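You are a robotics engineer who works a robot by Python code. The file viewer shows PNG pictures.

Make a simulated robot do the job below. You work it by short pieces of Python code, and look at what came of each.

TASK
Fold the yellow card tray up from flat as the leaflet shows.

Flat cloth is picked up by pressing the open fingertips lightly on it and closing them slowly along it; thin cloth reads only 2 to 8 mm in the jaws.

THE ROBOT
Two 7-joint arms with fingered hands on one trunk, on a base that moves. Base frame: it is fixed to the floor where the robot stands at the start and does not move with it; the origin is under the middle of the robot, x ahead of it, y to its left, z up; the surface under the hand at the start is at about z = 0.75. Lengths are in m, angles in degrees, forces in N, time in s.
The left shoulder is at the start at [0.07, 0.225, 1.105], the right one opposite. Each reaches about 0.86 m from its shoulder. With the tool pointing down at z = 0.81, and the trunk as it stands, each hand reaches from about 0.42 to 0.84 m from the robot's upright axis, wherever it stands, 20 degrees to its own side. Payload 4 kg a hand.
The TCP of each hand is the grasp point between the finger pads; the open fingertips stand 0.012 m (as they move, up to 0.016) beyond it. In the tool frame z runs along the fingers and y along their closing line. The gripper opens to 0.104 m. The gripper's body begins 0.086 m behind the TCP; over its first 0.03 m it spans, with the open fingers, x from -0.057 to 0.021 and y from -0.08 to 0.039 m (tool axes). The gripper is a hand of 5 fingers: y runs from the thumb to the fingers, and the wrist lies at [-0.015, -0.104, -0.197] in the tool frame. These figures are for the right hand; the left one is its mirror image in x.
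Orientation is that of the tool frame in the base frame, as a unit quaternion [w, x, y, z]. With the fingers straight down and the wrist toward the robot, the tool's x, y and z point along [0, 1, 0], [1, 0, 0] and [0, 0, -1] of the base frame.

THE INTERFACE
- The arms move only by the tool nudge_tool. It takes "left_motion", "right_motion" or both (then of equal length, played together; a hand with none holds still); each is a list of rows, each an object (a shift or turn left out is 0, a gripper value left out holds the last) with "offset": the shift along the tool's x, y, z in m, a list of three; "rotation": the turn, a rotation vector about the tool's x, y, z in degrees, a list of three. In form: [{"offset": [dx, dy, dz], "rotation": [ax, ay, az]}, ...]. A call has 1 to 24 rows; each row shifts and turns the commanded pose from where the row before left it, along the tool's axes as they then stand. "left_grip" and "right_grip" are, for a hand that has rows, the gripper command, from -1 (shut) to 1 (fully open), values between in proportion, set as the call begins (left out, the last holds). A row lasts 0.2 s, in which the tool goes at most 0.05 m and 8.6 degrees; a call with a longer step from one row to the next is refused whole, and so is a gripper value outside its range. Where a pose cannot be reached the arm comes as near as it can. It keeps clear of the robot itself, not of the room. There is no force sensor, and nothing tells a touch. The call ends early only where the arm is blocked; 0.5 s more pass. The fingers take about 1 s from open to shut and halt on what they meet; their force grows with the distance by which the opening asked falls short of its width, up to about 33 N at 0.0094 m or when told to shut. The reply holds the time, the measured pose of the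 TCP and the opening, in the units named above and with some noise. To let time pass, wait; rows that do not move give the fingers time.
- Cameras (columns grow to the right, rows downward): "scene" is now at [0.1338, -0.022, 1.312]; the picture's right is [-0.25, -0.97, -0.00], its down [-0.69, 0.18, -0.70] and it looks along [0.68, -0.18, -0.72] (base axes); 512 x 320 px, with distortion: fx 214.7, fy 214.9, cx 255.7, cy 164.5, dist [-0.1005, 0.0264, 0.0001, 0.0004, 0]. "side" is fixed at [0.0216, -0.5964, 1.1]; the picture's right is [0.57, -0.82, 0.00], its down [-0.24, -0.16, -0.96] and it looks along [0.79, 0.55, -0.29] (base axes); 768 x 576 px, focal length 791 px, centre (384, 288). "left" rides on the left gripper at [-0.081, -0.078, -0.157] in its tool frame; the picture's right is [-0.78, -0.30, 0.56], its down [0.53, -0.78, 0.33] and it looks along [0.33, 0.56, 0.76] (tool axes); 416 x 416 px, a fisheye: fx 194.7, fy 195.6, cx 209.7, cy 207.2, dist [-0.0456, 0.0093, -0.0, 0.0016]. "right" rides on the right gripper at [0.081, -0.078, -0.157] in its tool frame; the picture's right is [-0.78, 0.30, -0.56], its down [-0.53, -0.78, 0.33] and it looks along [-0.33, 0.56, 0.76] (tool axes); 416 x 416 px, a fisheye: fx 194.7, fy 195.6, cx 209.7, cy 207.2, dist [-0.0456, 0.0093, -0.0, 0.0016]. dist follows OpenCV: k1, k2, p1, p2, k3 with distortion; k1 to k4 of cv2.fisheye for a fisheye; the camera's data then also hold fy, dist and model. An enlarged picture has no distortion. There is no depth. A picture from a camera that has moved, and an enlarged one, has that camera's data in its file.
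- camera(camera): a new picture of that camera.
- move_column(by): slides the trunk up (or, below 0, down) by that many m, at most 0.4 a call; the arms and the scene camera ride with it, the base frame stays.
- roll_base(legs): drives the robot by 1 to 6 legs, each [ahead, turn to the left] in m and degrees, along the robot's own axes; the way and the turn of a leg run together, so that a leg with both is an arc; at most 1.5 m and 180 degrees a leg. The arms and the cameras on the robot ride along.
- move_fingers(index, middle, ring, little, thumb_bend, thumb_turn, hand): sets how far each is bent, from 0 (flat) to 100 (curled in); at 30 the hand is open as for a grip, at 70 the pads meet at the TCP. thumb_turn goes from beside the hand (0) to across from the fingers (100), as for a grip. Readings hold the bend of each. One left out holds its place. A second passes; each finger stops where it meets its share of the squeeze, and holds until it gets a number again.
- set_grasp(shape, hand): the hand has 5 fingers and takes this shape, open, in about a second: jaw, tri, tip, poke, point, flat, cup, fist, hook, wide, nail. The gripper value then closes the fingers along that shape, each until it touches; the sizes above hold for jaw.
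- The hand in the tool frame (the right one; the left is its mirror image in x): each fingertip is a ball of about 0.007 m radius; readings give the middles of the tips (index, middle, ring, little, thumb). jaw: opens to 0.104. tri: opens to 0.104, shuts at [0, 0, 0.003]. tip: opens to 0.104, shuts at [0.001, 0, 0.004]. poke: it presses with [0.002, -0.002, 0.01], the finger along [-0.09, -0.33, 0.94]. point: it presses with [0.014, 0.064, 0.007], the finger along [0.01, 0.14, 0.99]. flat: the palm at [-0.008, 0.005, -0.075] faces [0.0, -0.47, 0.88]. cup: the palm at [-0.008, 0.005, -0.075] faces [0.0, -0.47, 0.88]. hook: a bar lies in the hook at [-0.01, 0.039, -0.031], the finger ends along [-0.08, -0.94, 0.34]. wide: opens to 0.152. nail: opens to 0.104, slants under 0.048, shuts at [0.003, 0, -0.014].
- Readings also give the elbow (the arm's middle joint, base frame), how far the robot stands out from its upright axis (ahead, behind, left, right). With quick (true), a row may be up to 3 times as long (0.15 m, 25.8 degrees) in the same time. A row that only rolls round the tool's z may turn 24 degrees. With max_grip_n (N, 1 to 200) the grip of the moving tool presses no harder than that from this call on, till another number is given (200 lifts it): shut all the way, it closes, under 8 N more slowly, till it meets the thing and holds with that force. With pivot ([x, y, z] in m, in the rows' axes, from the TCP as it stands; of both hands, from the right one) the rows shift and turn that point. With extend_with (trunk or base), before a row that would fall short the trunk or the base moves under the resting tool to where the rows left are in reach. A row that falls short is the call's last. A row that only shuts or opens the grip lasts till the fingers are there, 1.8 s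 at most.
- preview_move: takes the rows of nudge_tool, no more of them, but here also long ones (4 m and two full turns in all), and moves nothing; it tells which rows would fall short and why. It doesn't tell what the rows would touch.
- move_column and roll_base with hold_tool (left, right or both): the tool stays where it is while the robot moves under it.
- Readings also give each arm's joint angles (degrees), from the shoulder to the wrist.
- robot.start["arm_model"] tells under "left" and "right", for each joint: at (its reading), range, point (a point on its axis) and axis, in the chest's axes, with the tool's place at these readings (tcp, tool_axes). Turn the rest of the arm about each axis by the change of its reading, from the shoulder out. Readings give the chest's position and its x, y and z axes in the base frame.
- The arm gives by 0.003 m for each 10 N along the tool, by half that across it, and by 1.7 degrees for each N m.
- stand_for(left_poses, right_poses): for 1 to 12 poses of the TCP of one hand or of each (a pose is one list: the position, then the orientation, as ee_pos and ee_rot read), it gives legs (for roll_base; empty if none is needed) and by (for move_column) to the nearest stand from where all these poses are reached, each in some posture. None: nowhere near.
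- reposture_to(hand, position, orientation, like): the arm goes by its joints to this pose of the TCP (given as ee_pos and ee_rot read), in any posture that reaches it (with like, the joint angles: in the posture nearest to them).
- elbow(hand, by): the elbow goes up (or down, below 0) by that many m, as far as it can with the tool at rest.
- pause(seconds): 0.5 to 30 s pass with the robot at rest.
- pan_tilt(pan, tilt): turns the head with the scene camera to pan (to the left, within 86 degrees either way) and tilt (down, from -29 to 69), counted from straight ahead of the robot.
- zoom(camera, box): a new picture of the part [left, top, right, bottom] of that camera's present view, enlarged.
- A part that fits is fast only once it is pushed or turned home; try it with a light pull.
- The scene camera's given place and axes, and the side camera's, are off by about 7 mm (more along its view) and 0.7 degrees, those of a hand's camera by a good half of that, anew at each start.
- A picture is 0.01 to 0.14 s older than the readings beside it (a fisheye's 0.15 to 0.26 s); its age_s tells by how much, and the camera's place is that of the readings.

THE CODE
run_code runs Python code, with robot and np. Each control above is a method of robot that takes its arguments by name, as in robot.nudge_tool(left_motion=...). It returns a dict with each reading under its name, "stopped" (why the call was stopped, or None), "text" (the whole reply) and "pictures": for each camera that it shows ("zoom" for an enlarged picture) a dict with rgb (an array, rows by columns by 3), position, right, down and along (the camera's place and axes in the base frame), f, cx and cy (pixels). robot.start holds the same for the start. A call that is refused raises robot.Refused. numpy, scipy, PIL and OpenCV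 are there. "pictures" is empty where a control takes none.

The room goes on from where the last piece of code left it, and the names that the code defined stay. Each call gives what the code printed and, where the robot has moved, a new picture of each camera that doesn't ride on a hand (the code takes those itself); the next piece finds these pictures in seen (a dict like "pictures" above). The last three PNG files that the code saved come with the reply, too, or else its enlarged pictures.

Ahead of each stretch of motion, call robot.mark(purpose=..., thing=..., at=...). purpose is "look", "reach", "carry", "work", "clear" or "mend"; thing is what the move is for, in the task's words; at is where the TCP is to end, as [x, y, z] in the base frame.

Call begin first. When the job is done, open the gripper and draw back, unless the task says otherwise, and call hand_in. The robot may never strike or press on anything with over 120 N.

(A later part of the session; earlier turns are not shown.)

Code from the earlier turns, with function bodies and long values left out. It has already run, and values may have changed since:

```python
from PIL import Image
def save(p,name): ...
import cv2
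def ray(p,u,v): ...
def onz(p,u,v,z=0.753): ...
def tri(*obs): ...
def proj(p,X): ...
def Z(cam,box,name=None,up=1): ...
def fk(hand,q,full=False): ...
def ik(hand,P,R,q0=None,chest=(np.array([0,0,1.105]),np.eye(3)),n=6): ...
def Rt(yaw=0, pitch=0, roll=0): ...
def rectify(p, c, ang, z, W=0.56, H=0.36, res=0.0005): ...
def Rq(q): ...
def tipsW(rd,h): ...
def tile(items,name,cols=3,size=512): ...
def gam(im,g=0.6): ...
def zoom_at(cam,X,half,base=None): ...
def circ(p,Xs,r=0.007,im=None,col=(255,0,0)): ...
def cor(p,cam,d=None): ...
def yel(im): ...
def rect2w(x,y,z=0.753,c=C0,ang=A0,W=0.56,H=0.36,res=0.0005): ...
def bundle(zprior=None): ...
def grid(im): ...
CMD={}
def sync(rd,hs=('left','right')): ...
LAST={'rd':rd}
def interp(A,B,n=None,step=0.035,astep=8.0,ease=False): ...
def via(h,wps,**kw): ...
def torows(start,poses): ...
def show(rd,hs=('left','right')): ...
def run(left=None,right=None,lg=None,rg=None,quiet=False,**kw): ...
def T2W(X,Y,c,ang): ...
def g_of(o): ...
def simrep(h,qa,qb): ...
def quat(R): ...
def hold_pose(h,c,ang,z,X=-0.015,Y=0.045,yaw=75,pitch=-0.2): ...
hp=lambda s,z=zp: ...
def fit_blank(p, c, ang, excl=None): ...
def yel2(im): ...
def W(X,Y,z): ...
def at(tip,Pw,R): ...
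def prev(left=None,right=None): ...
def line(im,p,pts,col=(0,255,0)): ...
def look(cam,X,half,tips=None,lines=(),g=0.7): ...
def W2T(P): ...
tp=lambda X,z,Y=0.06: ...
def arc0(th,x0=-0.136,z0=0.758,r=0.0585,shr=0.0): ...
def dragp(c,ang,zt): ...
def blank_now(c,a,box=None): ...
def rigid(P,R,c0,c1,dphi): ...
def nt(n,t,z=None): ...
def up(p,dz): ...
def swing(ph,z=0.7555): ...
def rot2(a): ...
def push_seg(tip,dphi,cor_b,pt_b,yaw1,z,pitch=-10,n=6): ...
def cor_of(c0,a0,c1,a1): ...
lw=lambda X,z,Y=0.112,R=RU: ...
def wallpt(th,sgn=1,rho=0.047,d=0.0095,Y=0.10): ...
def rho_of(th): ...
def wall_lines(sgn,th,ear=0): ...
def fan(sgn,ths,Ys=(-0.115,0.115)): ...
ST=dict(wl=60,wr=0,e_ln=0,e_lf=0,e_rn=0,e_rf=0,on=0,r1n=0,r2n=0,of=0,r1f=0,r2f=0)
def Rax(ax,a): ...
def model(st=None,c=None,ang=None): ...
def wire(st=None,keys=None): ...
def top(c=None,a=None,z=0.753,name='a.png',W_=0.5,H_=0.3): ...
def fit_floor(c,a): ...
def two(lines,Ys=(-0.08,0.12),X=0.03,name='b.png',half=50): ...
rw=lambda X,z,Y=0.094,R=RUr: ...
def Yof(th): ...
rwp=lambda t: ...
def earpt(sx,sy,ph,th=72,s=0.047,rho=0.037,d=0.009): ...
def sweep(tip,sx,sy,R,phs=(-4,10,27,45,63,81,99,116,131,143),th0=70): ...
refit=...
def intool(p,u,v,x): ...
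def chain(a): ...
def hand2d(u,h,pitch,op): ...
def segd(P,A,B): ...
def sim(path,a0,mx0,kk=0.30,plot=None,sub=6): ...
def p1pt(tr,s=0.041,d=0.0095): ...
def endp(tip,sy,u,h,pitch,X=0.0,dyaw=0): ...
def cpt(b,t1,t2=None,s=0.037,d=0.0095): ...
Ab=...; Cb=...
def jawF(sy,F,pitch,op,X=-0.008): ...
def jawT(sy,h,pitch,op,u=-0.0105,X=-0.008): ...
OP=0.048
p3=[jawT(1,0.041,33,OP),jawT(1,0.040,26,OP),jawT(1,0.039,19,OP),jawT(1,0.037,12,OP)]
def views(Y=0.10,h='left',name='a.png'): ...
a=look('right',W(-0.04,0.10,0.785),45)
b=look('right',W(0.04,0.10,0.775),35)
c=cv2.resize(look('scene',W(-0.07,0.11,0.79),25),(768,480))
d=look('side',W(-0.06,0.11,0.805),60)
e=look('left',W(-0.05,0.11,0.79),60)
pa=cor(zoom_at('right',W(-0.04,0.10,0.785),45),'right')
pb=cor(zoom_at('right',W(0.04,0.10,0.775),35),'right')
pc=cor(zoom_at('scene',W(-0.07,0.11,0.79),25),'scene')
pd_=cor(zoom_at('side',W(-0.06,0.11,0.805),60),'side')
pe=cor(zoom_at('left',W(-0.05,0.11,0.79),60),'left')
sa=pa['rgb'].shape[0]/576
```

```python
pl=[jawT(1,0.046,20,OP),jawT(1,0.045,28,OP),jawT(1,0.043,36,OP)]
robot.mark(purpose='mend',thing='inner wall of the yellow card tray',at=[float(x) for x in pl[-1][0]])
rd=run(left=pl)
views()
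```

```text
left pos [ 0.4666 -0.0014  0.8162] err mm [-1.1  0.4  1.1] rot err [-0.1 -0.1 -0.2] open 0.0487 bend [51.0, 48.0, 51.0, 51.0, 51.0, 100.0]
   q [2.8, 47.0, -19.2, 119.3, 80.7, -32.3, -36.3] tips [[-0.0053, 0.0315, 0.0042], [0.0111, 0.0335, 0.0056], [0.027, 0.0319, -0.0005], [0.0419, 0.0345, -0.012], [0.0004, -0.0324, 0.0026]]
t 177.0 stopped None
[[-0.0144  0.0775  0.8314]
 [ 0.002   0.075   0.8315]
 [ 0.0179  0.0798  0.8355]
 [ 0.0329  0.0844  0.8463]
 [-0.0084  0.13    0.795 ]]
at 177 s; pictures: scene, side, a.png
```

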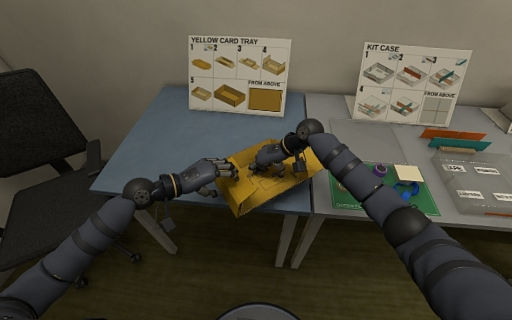

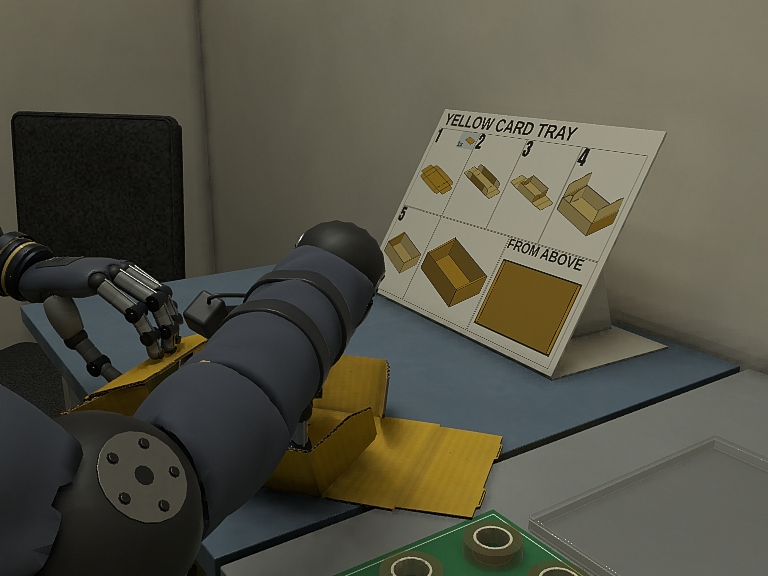

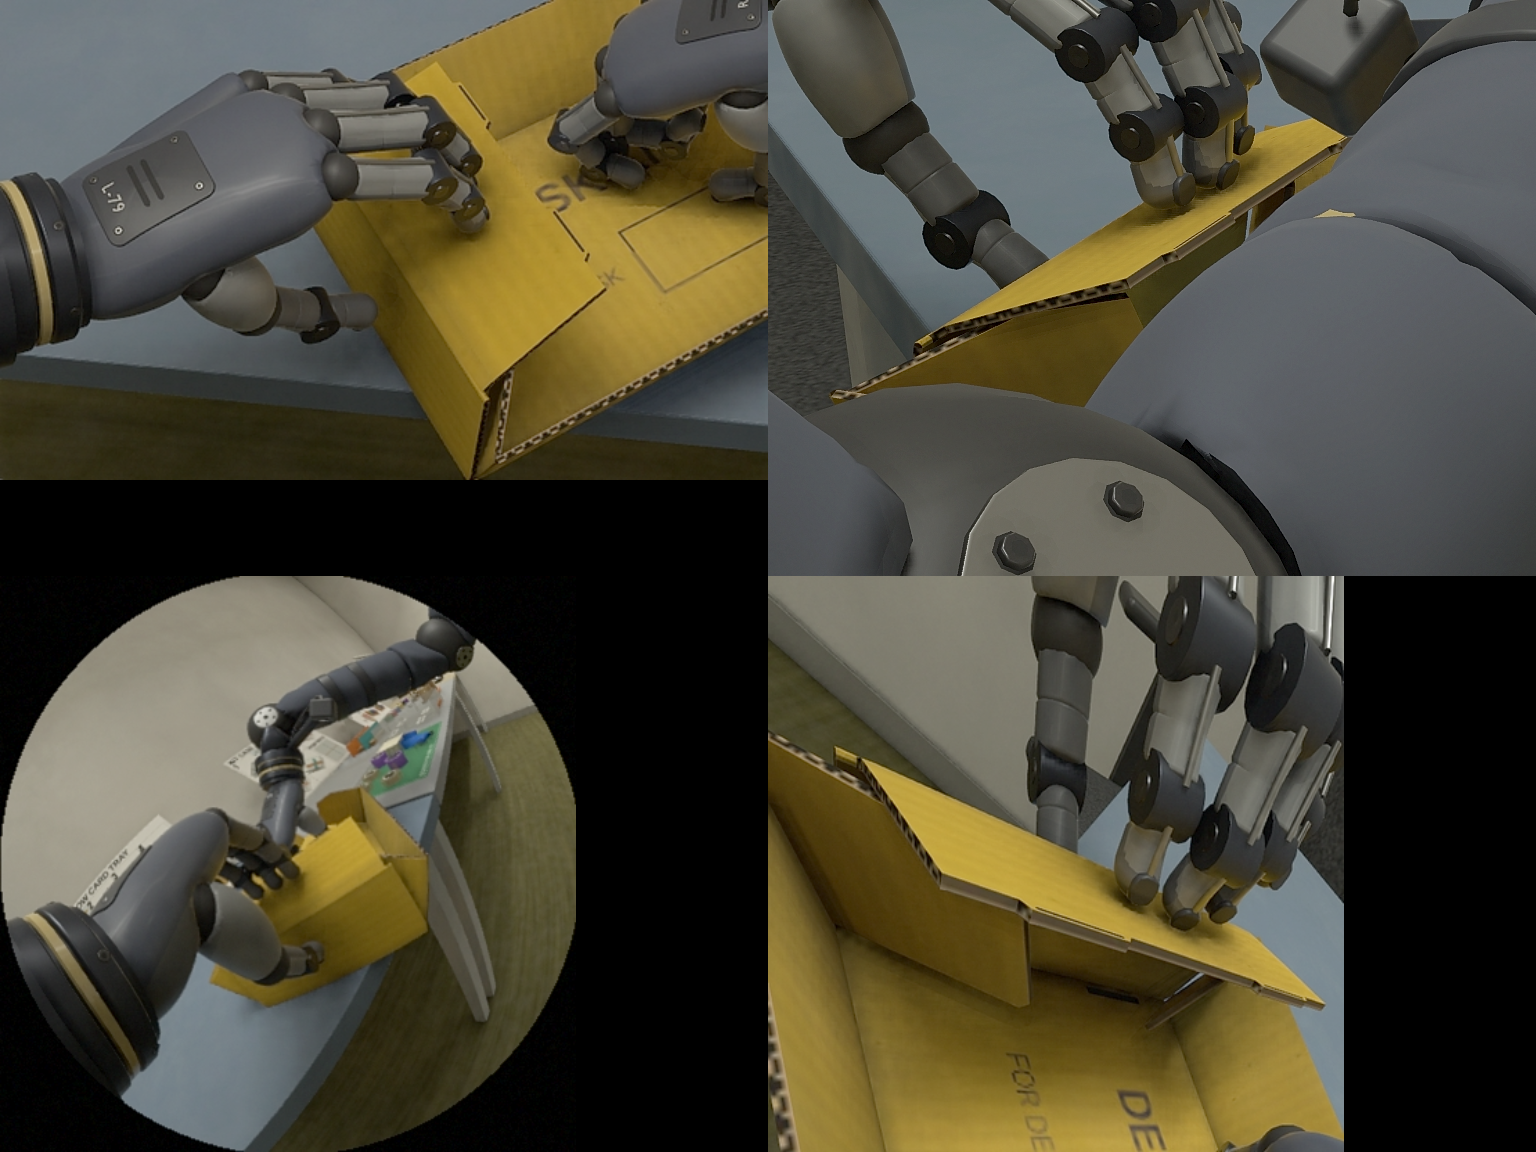

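```python
st={'wl':71,'wr':69,'e_ln':120,'e_rn':120,'on':97,'r1n':36,'r2n':36}
L=wire(st,['wl','wr','e_ln','e_rn','on','r2n','floor'])
p=cor(robot.camera(camera='right')['pictures']['right'],'right'); im=cv2.resize(gam(p['rgb'],0.7),None,fx=2,fy=2)
for l in L:
    pts=np.vstack([np.linspace(l[i],l[i+1],12) for i in range(len(l)-1)]); uv=proj(p,pts)*2+0.5
    cv2.polylines(im,[(uv*16).astype(np.int32)],False,(0,255,0),1,cv2.LINE_AA,4)
a=cv2.resize(look('scene',W(0,0.02,0.78),75,None,L),None,fx=1.5,fy=1.5)
tile([im,a],'a.png',2)
RS=Rt(Ab,0)
pr=via('right',[up(CMD['right'],0.06),(W(0,-0.03,0.85),Rt(Ab+25,0)),(W(0,-0.03,0.86),RS),(W(0,-0.03,0.785),RS)])
print(len(pr)); prev(right=pr)
print([k for k in robot.start.keys()])
print(LAST['rd']['right_finger_bends'] if 'right_finger_bends' in LAST['rd'] else [k for k in LAST['rd'].keys()])
print(LAST['rd']['right_fingertips'])
```

```text
12
every row is in reach
['stopped', 'text', 'time_s', 'left_ee_pos', 'left_ee_rot', 'left_opening', 'left_shape', 'left_bend', 'left_fingertips', 'left_joint angles', 'left_elbow', 'right_ee_pos', 'right_ee_rot', 'right_opening', 'right_shape', 'right_bend', 'right_fingertips', 'right_joint angles', 'right_elbow', 'trunk travel left (down, up)', 'robot x, y, heading', 'stands out', 'chest position', 'chest axes', 'head pan, tilt', 'pictures', 'arm_model']
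['stopped', 'text', 'time_s', 'left_ee_pos', 'left_ee_rot', 'left_opening', 'left_shape', 'left_bend', 'left_fingertips', 'left_joint angles', 'left_elbow', 'right_ee_pos', 'right_ee_rot', 'right_opening', 'right_shape', 'right_bend', 'right_fingertips', 'right_joint angles', 'right_elbow', "left joints allow a turn about the tool's z of", 'trunk travel left (down, up)', 'robot x, y, heading', 'stands out', 'chest position', 'chest axes', 'head pan, tilt', 'pictures']
[[0.0016, 0.0222, -0.016], [-0.009, -0.003, -0.0473], [-0.0256, -0.0069, -0.0571], [-0.0373, -0.0081, -0.0632], [0.0008, -0.0228, -0.0173]]
at 177 s; pictures: scene, side, a.png
```

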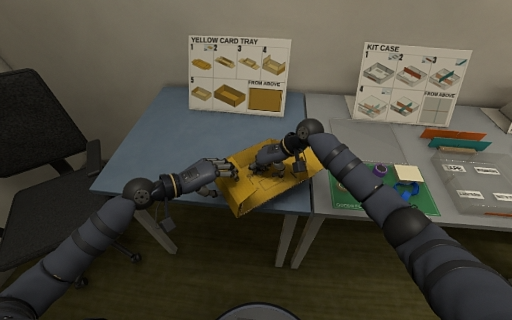

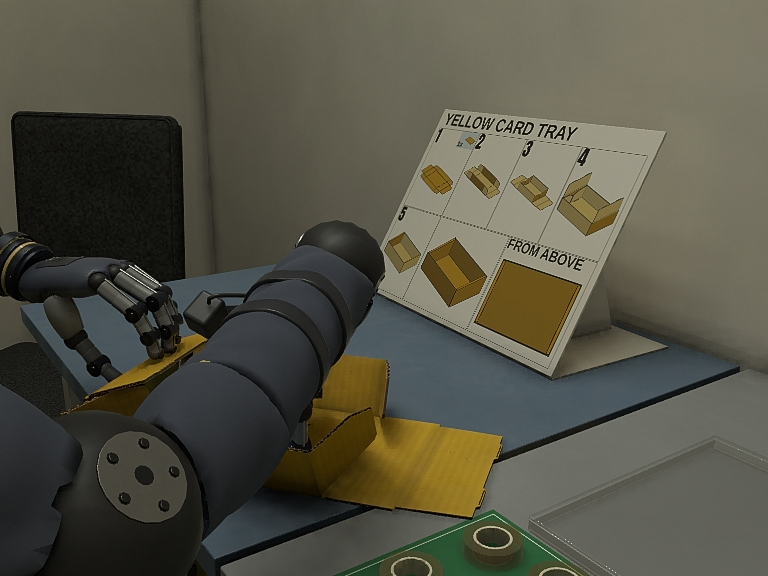

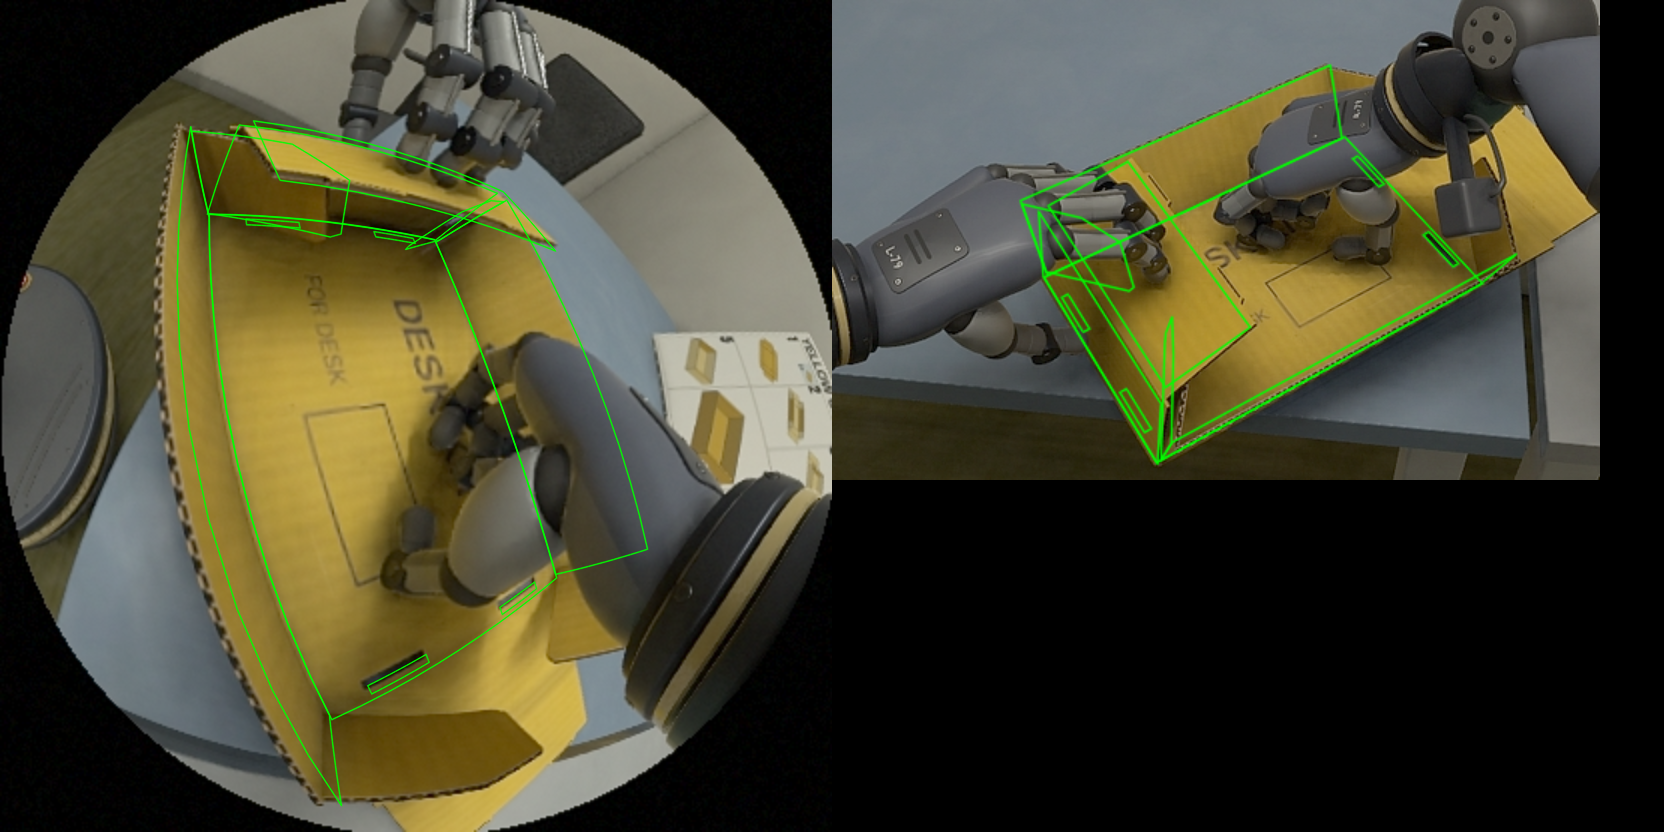

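```python
tgt=(W(-0.015,-0.03,0.835),RS)
pr=via('right',[(W(0,-0.04,0.775),Rt(Ab+44,0)),tgt])
print(len(pr))
robot.mark(purpose='reach',thing='long walls of the yellow card tray',at=[float(x) for x in tgt[0]])
rd=run(right=pr)
rd=robot.set_grasp(shape='wide',hand='right'); print(rd['right_bend'],rd['right_opening'],rd['right_fingertips'])
rd=robot.move_fingers(index=0,middle=0,ring=0,little=0,thumb_bend=0,hand='right'); LAST['rd']=rd
print(rd['right_bend'],rd['right_opening'],rd['right_fingertips']); print(W2T(tipsW(rd,'right')).round(4))
show(rd,['left','right'])
```

```text
8
right pos [ 0.4995 -0.1321  0.8346] err mm [-0.2  0.7 -0.4] rot err [ 0.2 -0.5 -0. ] open 0.0362 bend [67.0, 93.0, 95.0, 96.0, 47.0, 100.0]
   q [48.4, 14.1, -49.5, 99.4, 36.0, -82.5, 19.9] tips [[0.0012, 0.0249, -0.014], [-0.0096, -0.0039, -0.0475], [-0.0252, -0.0075, -0.0553], [-0.0356, -0.0079, -0.0623], [0.0015, -0.026, -0.0148]]
t 179.1 stopped None
[15.0, 17.0, 18.0, 13.0, 0.0, 100.0] 0.1503 [[0.005, 0.081, -0.0134], [-0.01, 0.0819, -0.0126], [-0.0298, 0.0755, -0.0124], [-0.0443, 0.0703, -0.0288], [-0.002, -0.083, -0.0131]]
[0.0, 7.0, 1.0, 0.0, 6.0, 100.0] 0.1596 [[0.0118, 0.0961, -0.0238], [-0.0112, 0.0963, -0.0115], [-0.0327, 0.0968, -0.0244], [-0.053, 0.0749, -0.036], [-0.02, -0.0749, -0.011]]
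[[ 0.081  -0.0168  0.8587]
 [ 0.0814 -0.0398  0.8464]
 [ 0.082  -0.0613  0.8593]
 [ 0.0601 -0.0817  0.8707]
 [-0.0897 -0.0495  0.8447]]
left pos [ 0.4689 -0.0002  0.8147] err mm [ 1.2  1.6 -0.4] rot err [-0.  -0.  -0.4] open 0.0481 bend [52.0, 52.0, 51.0, 51.0, 51.0, 100.0]
   q [2.8, 47.0, -19.1, 119.2, 80.7, -32.2, -36.4] tips [[-0.0053, 0.0315, 0.0042], [0.0108, 0.0309, 0.0043], [0.027, 0.0319, -0.0005], [0.0419, 0.0345, -0.012], [0.0004, -0.0324, 0.0026]]
right pos [ 0.4996 -0.1319  0.8342] err mm [-0.1  0.9 -0.8] rot err [ 0.1 -0.4  0.3] open 0.1596 bend [0.0, 7.0, 1.0, 0.0, 6.0, 100.0]
   q [48.4, 14.1, -49.6, 99.3, 36.1, -82.4, 19.7] tips [[0.0118, 0.0961, -0.0238], [-0.0112, 0.0963, -0.0115], [-0.0327, 0.0968, -0.0244], [-0.053, 0.0749, -0.036], [-0.02, -0.0749, -0.011]]
t 181.3 stopped None
at 181 s; pictures: scene, side
```

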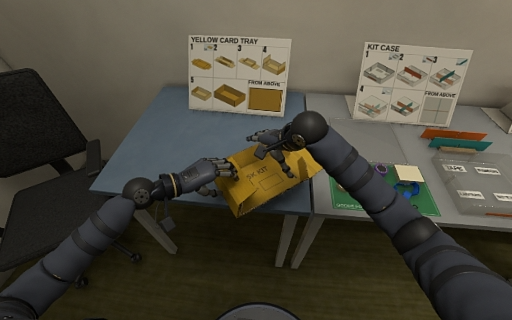

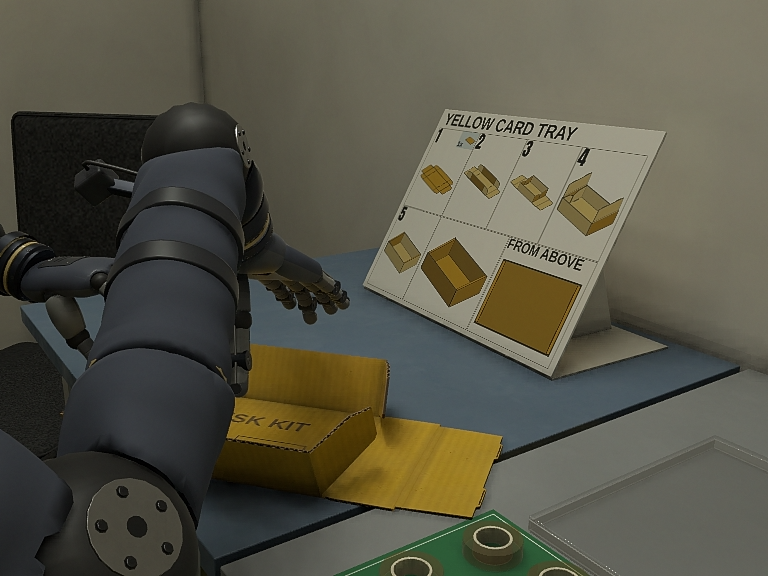

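```python
rd=robot.camera(camera='right')
print([k for k in rd.keys()])
if 'right_fingertips' in rd: print(rd['right_bend'],rd['right_opening'],rd['right_fingertips'])
print(rd['text'][:1500])
st={'wl':71,'wr':64,'e_ln':120,'e_rn':120,'on':97,'r1n':36,'r2n':36}
L=wire(st,['wl','wr','e_ln','e_rn','on','r2n','floor'])
def fishwire(cam,L,sc=2):
    p=cor(robot.camera(camera=cam)['pictures'][cam],cam); im=cv2.resize(gam(p['rgb'],0.7),None,fx=sc,fy=sc)
    for l in L:
        pts=np.vstack([np.linspace(l[i],l[i+1],12) for i in range(len(l)-1)]); uv=proj(p,pts)*sc+(sc-1)/2
        cv2.polylines(im,[(uv*16).astype(np.int32)],False,(0,255,0),1,cv2.LINE_AA,4)
    return im
a=cv2.resize(look('scene',W(0,0.02,0.78),75,None,L),None,fx=1.5,fy=1.5)
tile([fishwire('right',L,1.8),a],'a.png',2)
```

```text
['stopped', 'text', 'taken', 'pictures']
taken
at 181 s; pictures: a.png
```

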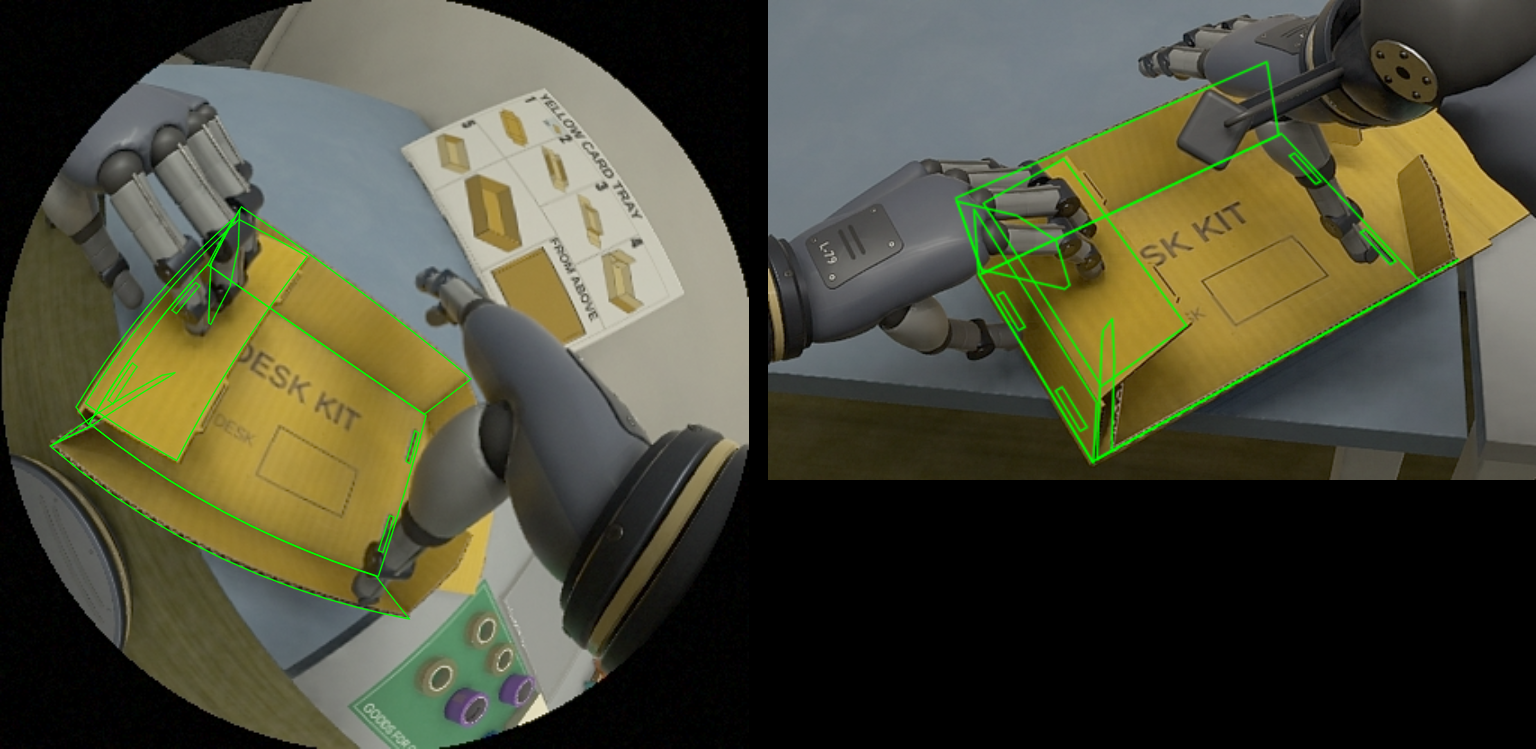

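```python
r=robot.preview_move(right_motion=[{'offset':[0,0,0.001]}])
print(r.keys()); print(r['text'][:2500])
```

```text
dict_keys(['stopped', 'text', 'every row is in reach', 'right fingertips at the last pose, as now bent (base frame)', 'pictures'])
every row is in reach
right fingertips at the last pose, as now bent (base frame): [[0.588, -0.093, 0.858], [0.595, -0.115, 0.846], [0.602, -0.136, 0.858], [0.588, -0.161, 0.87], [0.434, -0.173, 0.844]]
at 181 s; pictures: scene, side
```

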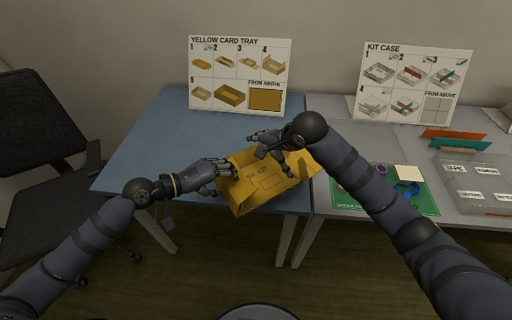

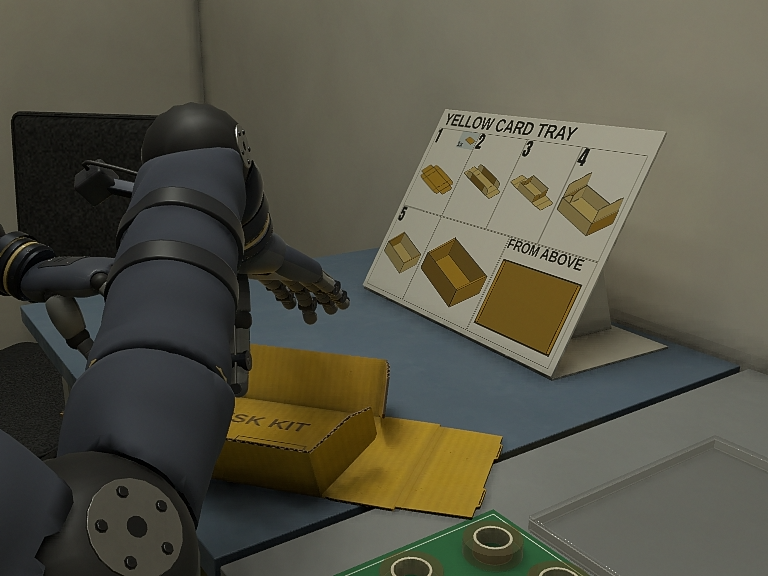

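```python
TW=np.array([-0.002,-0.083,-0.013])
def thp(X,Y,z,pitch=4,yaw=-3): return at(TW,W(X,Y,z),Rt(Ab+yaw,pitch))
pr=[thp(-0.103,-0.026,0.846,1,-1),thp(-0.110,-0.017,0.840,2,-2),thp(-0.115,-0.008,0.830,3),thp(-0.117,-0.002,0.818),thp(-0.116,0,0.807),
    thp(-0.108,0,0.807),thp(-0.098,0,0.811),thp(-0.089,0,0.8125),thp(-0.081,0,0.8128)]
pl=[jawT(1,0.043-0.009*k/4,36,OP) for k in range(1,5)]
ok=prev(left=pl,right=pr)
if ok:
    robot.mark(purpose='work',thing='long walls of the yellow card tray',at=[float(x) for x in pr[-1][0]])
    rd=run(left=pl,right=pr,rg=1)
    rd=robot.move_fingers(index=0,middle=0,ring=0,little=0,hand='right'); LAST['rd']=rd
    print(rd['right_bend'],rd['right_opening'],rd['right_fingertips']); print(W2T(tipsW(rd,'right')).round(4))
    st={'wl':71,'wr':92,'e_ln':120,'e_rn':120,'on':97,'r1n':38,'r2n':38}
    L=wire(st,['wl','wr','on','r2n','floor'])
    a=cv2.resize(look('scene',W(0,0.02,0.78),75,None,L),None,fx=1.5,fy=1.5)
    tile([fishwire('right',L,1.8),a],'a.png',2)
```

```text
every row is in reach
left pos [ 0.4683 -0.0022  0.8118] err mm [ 0.6 -0.4  5.7] rot err [-0.7 -0.5 -0.1] open 0.0483 bend [52.0, 51.0, 51.0, 51.0, 51.0, 100.0]
   q [2.3, 46.5, -19.3, 118.5, 81.8, -31.2, -38.6] tips [[-0.0053, 0.0315, 0.0042], [0.0106, 0.0326, 0.0039], [0.027, 0.0319, -0.0005], [0.0419, 0.0345, -0.012], [0.0004, -0.0324, 0.0026]]
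right pos [ 0.5098 -0.1     0.8059] err mm [1.1 1.3 0.3] rot err [-0.  -0.2 -0.1] open 0.1514 bend [14.0, 16.0, 13.0, 0.0, 0.0, 100.0]
   q [44.4, 10.8, -52.7, 98.0, 26.7, -77.0, 24.9] tips [[0.0062, 0.0825, -0.0131], [-0.0102, 0.0838, -0.0128], [-0.0283, 0.0835, -0.0172], [-0.0447, 0.0768, -0.0367], [-0.0003, -0.085, -0.0158]]
t 184.2 stopped None
[1.0, 9.0, 3.0, 0.0, 0.0, 100.0] 0.1651 [[0.0118, 0.0959, -0.0245], [-0.0107, 0.094, -0.011], [-0.0334, 0.0957, -0.0231], [-0.0533, 0.0777, -0.036], [-0.0003, -0.085, -0.0158]]
[[ 0.0985  0.0053  0.8375]
 [ 0.0964 -0.0171  0.8239]
 [ 0.096  -0.0398  0.8361]
 [ 0.076  -0.0586  0.8477]
 [-0.0817  0.003   0.8157]]
at 185 s; pictures: scene, side, a.png
```

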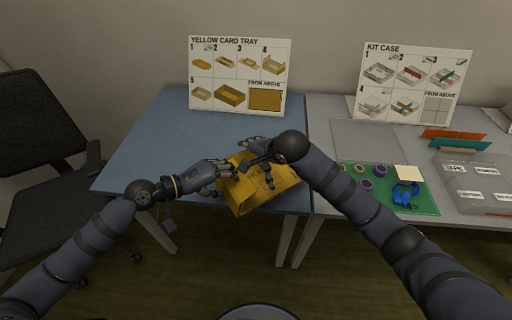

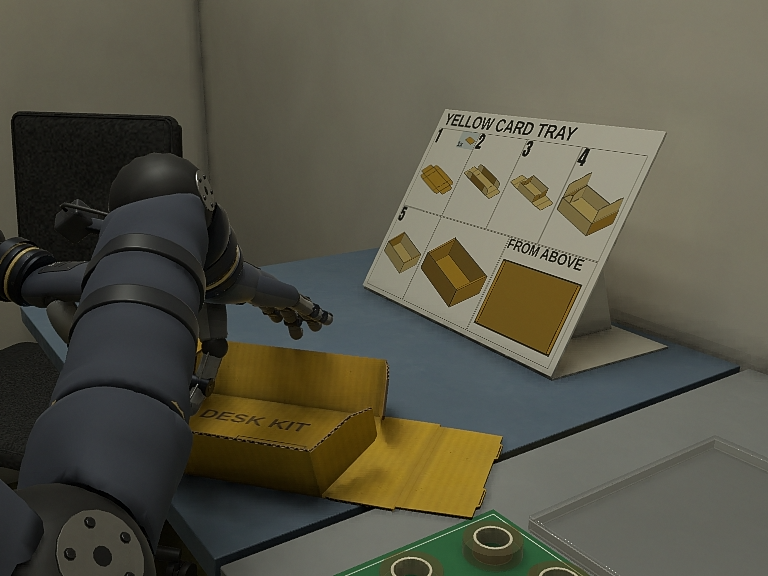

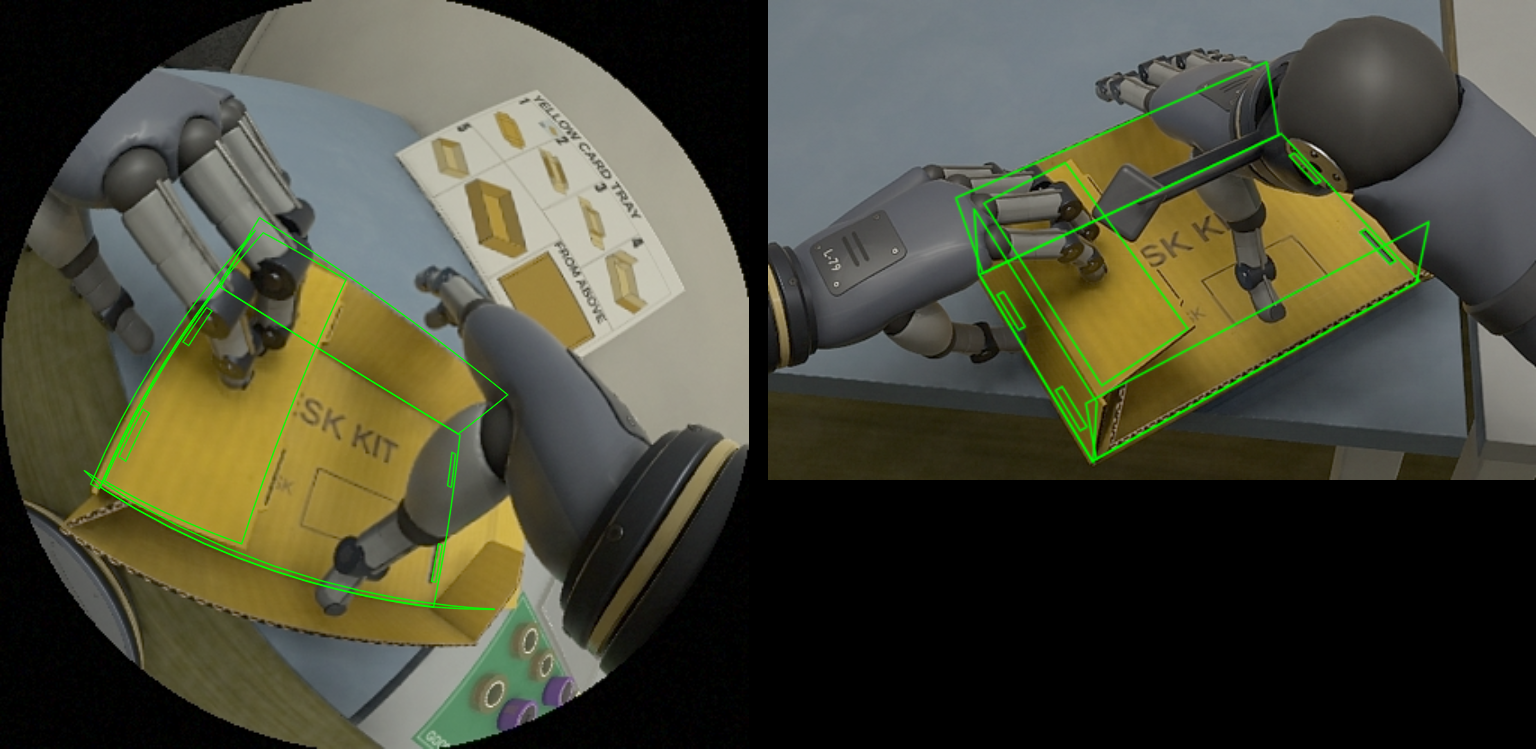

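```python
TW=np.array([-0.0003,-0.085,-0.0158])
pr=[thp(-0.100,0,0.818,6),thp(-0.116,0,0.814,8),thp(-0.120,0,0.803,8),thp(-0.116,0,0.7975,8),
    thp(-0.107,0,0.7995,8),thp(-0.098,0,0.8025,8),thp(-0.090,0,0.804,8),thp(-0.083,0,0.8045,8)]
if prev(right=pr):
    robot.mark(purpose='mend',thing='long walls of the yellow card tray',at=[float(x) for x in pr[-1][0]])
    rd=run(right=pr); print(W2T(tipsW(rd,'right')).round(4))
    a=cv2.resize(look('scene',W(0,0.02,0.78),75,None,L),None,fx=1.5,fy=1.5)
    tile([fishwire('right',L,1.8),a],'a.png',2)
```

```text
every row is in reach
right pos [ 0.5088 -0.1033  0.8036] err mm [-1.  -0.4  2.9] rot err [-0.3  0.5  0.4] open 0.166 bend [1.0, 0.0, 1.0, 0.0, 0.0, 100.0]
   q [42.9, 12.7, -53.2, 100.1, 25.0, -73.5, 25.7] tips [[0.0118, 0.0959, -0.0245], [-0.011, 0.1057, -0.0189], [-0.0329, 0.0976, -0.0243], [-0.0532, 0.078, -0.0381], [-0.0014, -0.0838, -0.0165]]
t 187.6 stopped None
[[ 0.0946  0.0033  0.8402]
 [ 0.104  -0.0199  0.836 ]
 [ 0.0942 -0.0414  0.8404]
 [ 0.0721 -0.0607  0.8516]
 [-0.083  -0.0018  0.8092]]
at 188 s; pictures: scene, side, a.png
```

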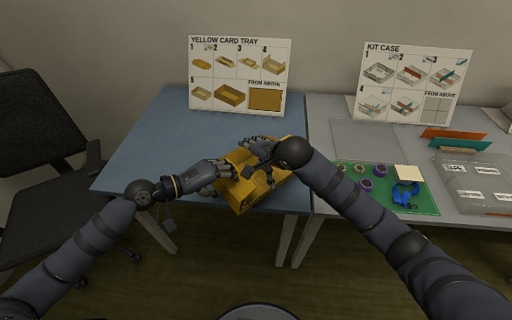

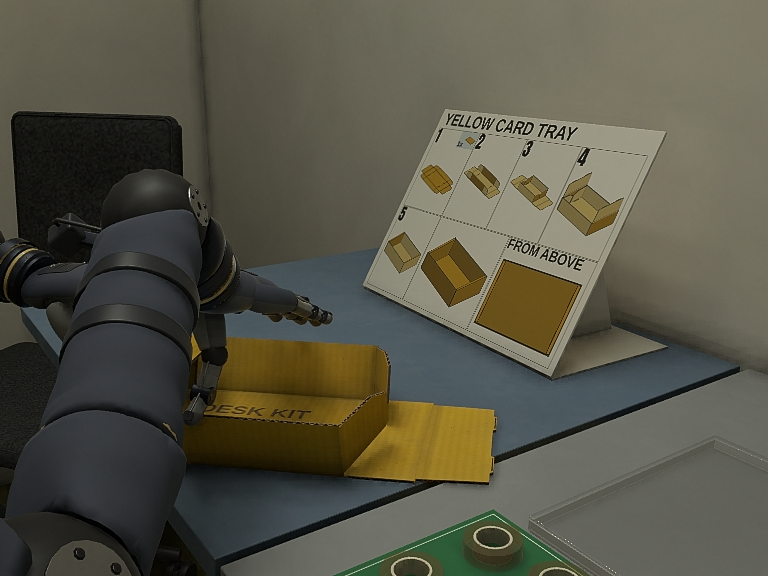

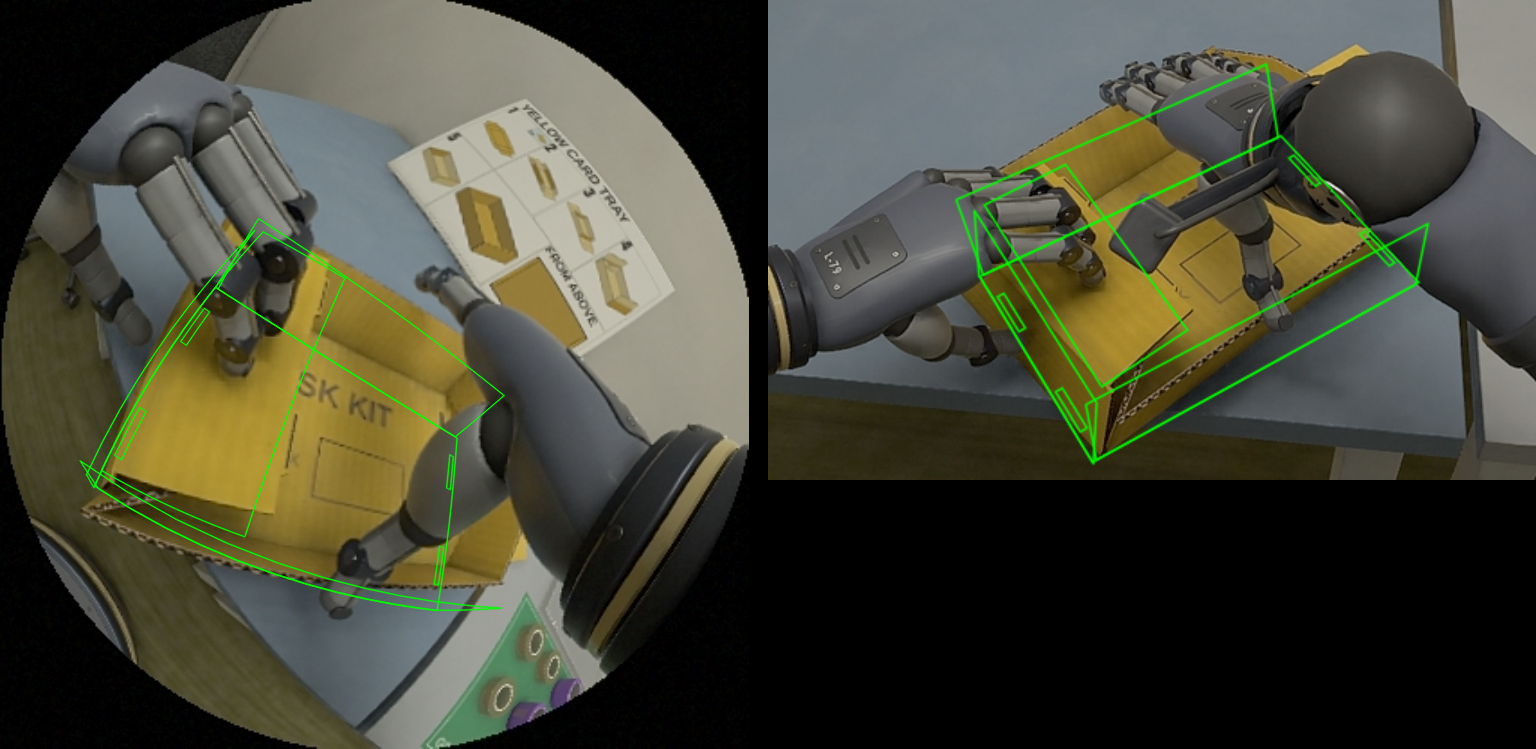

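```python
ps=cor(zoom_at('scene',W(0,0.0,0.78),80),'scene'); pq=cor(zoom_at('side',W(0,-0.08,0.78),190),'side'); pr_=cor(robot.camera(camera='right')['pictures']['right'],'right')
Image.fromarray(cv2.resize(gam(ps['rgb'],0.7),None,fx=3,fy=3,interpolation=cv2.INTER_CUBIC)).save('a.png')
Image.fromarray(cv2.resize(gam(pq['rgb'],0.7),None,fx=2,fy=2,interpolation=cv2.INTER_CUBIC)).save('b.png')
Image.fromarray(cv2.resize(gam(pr_['rgb'],0.7),None,fx=3,fy=3,interpolation=cv2.INTER_CUBIC)).save('c.png')
best=refit([(Cb+0.02*np.array([np.cos(np.radians(Ab)),np.sin(np.radians(Ab))]),Ab+11)])
```

```text
(array([ 0.5115, -0.0939]), 30.44959259033203, 0.11156161271806628) (np.float64(0.5108536466732941), np.float64(0.09746836189284436), 51.649592590332034)
at 188 s; pictures: a.png, b.png, c.png
```

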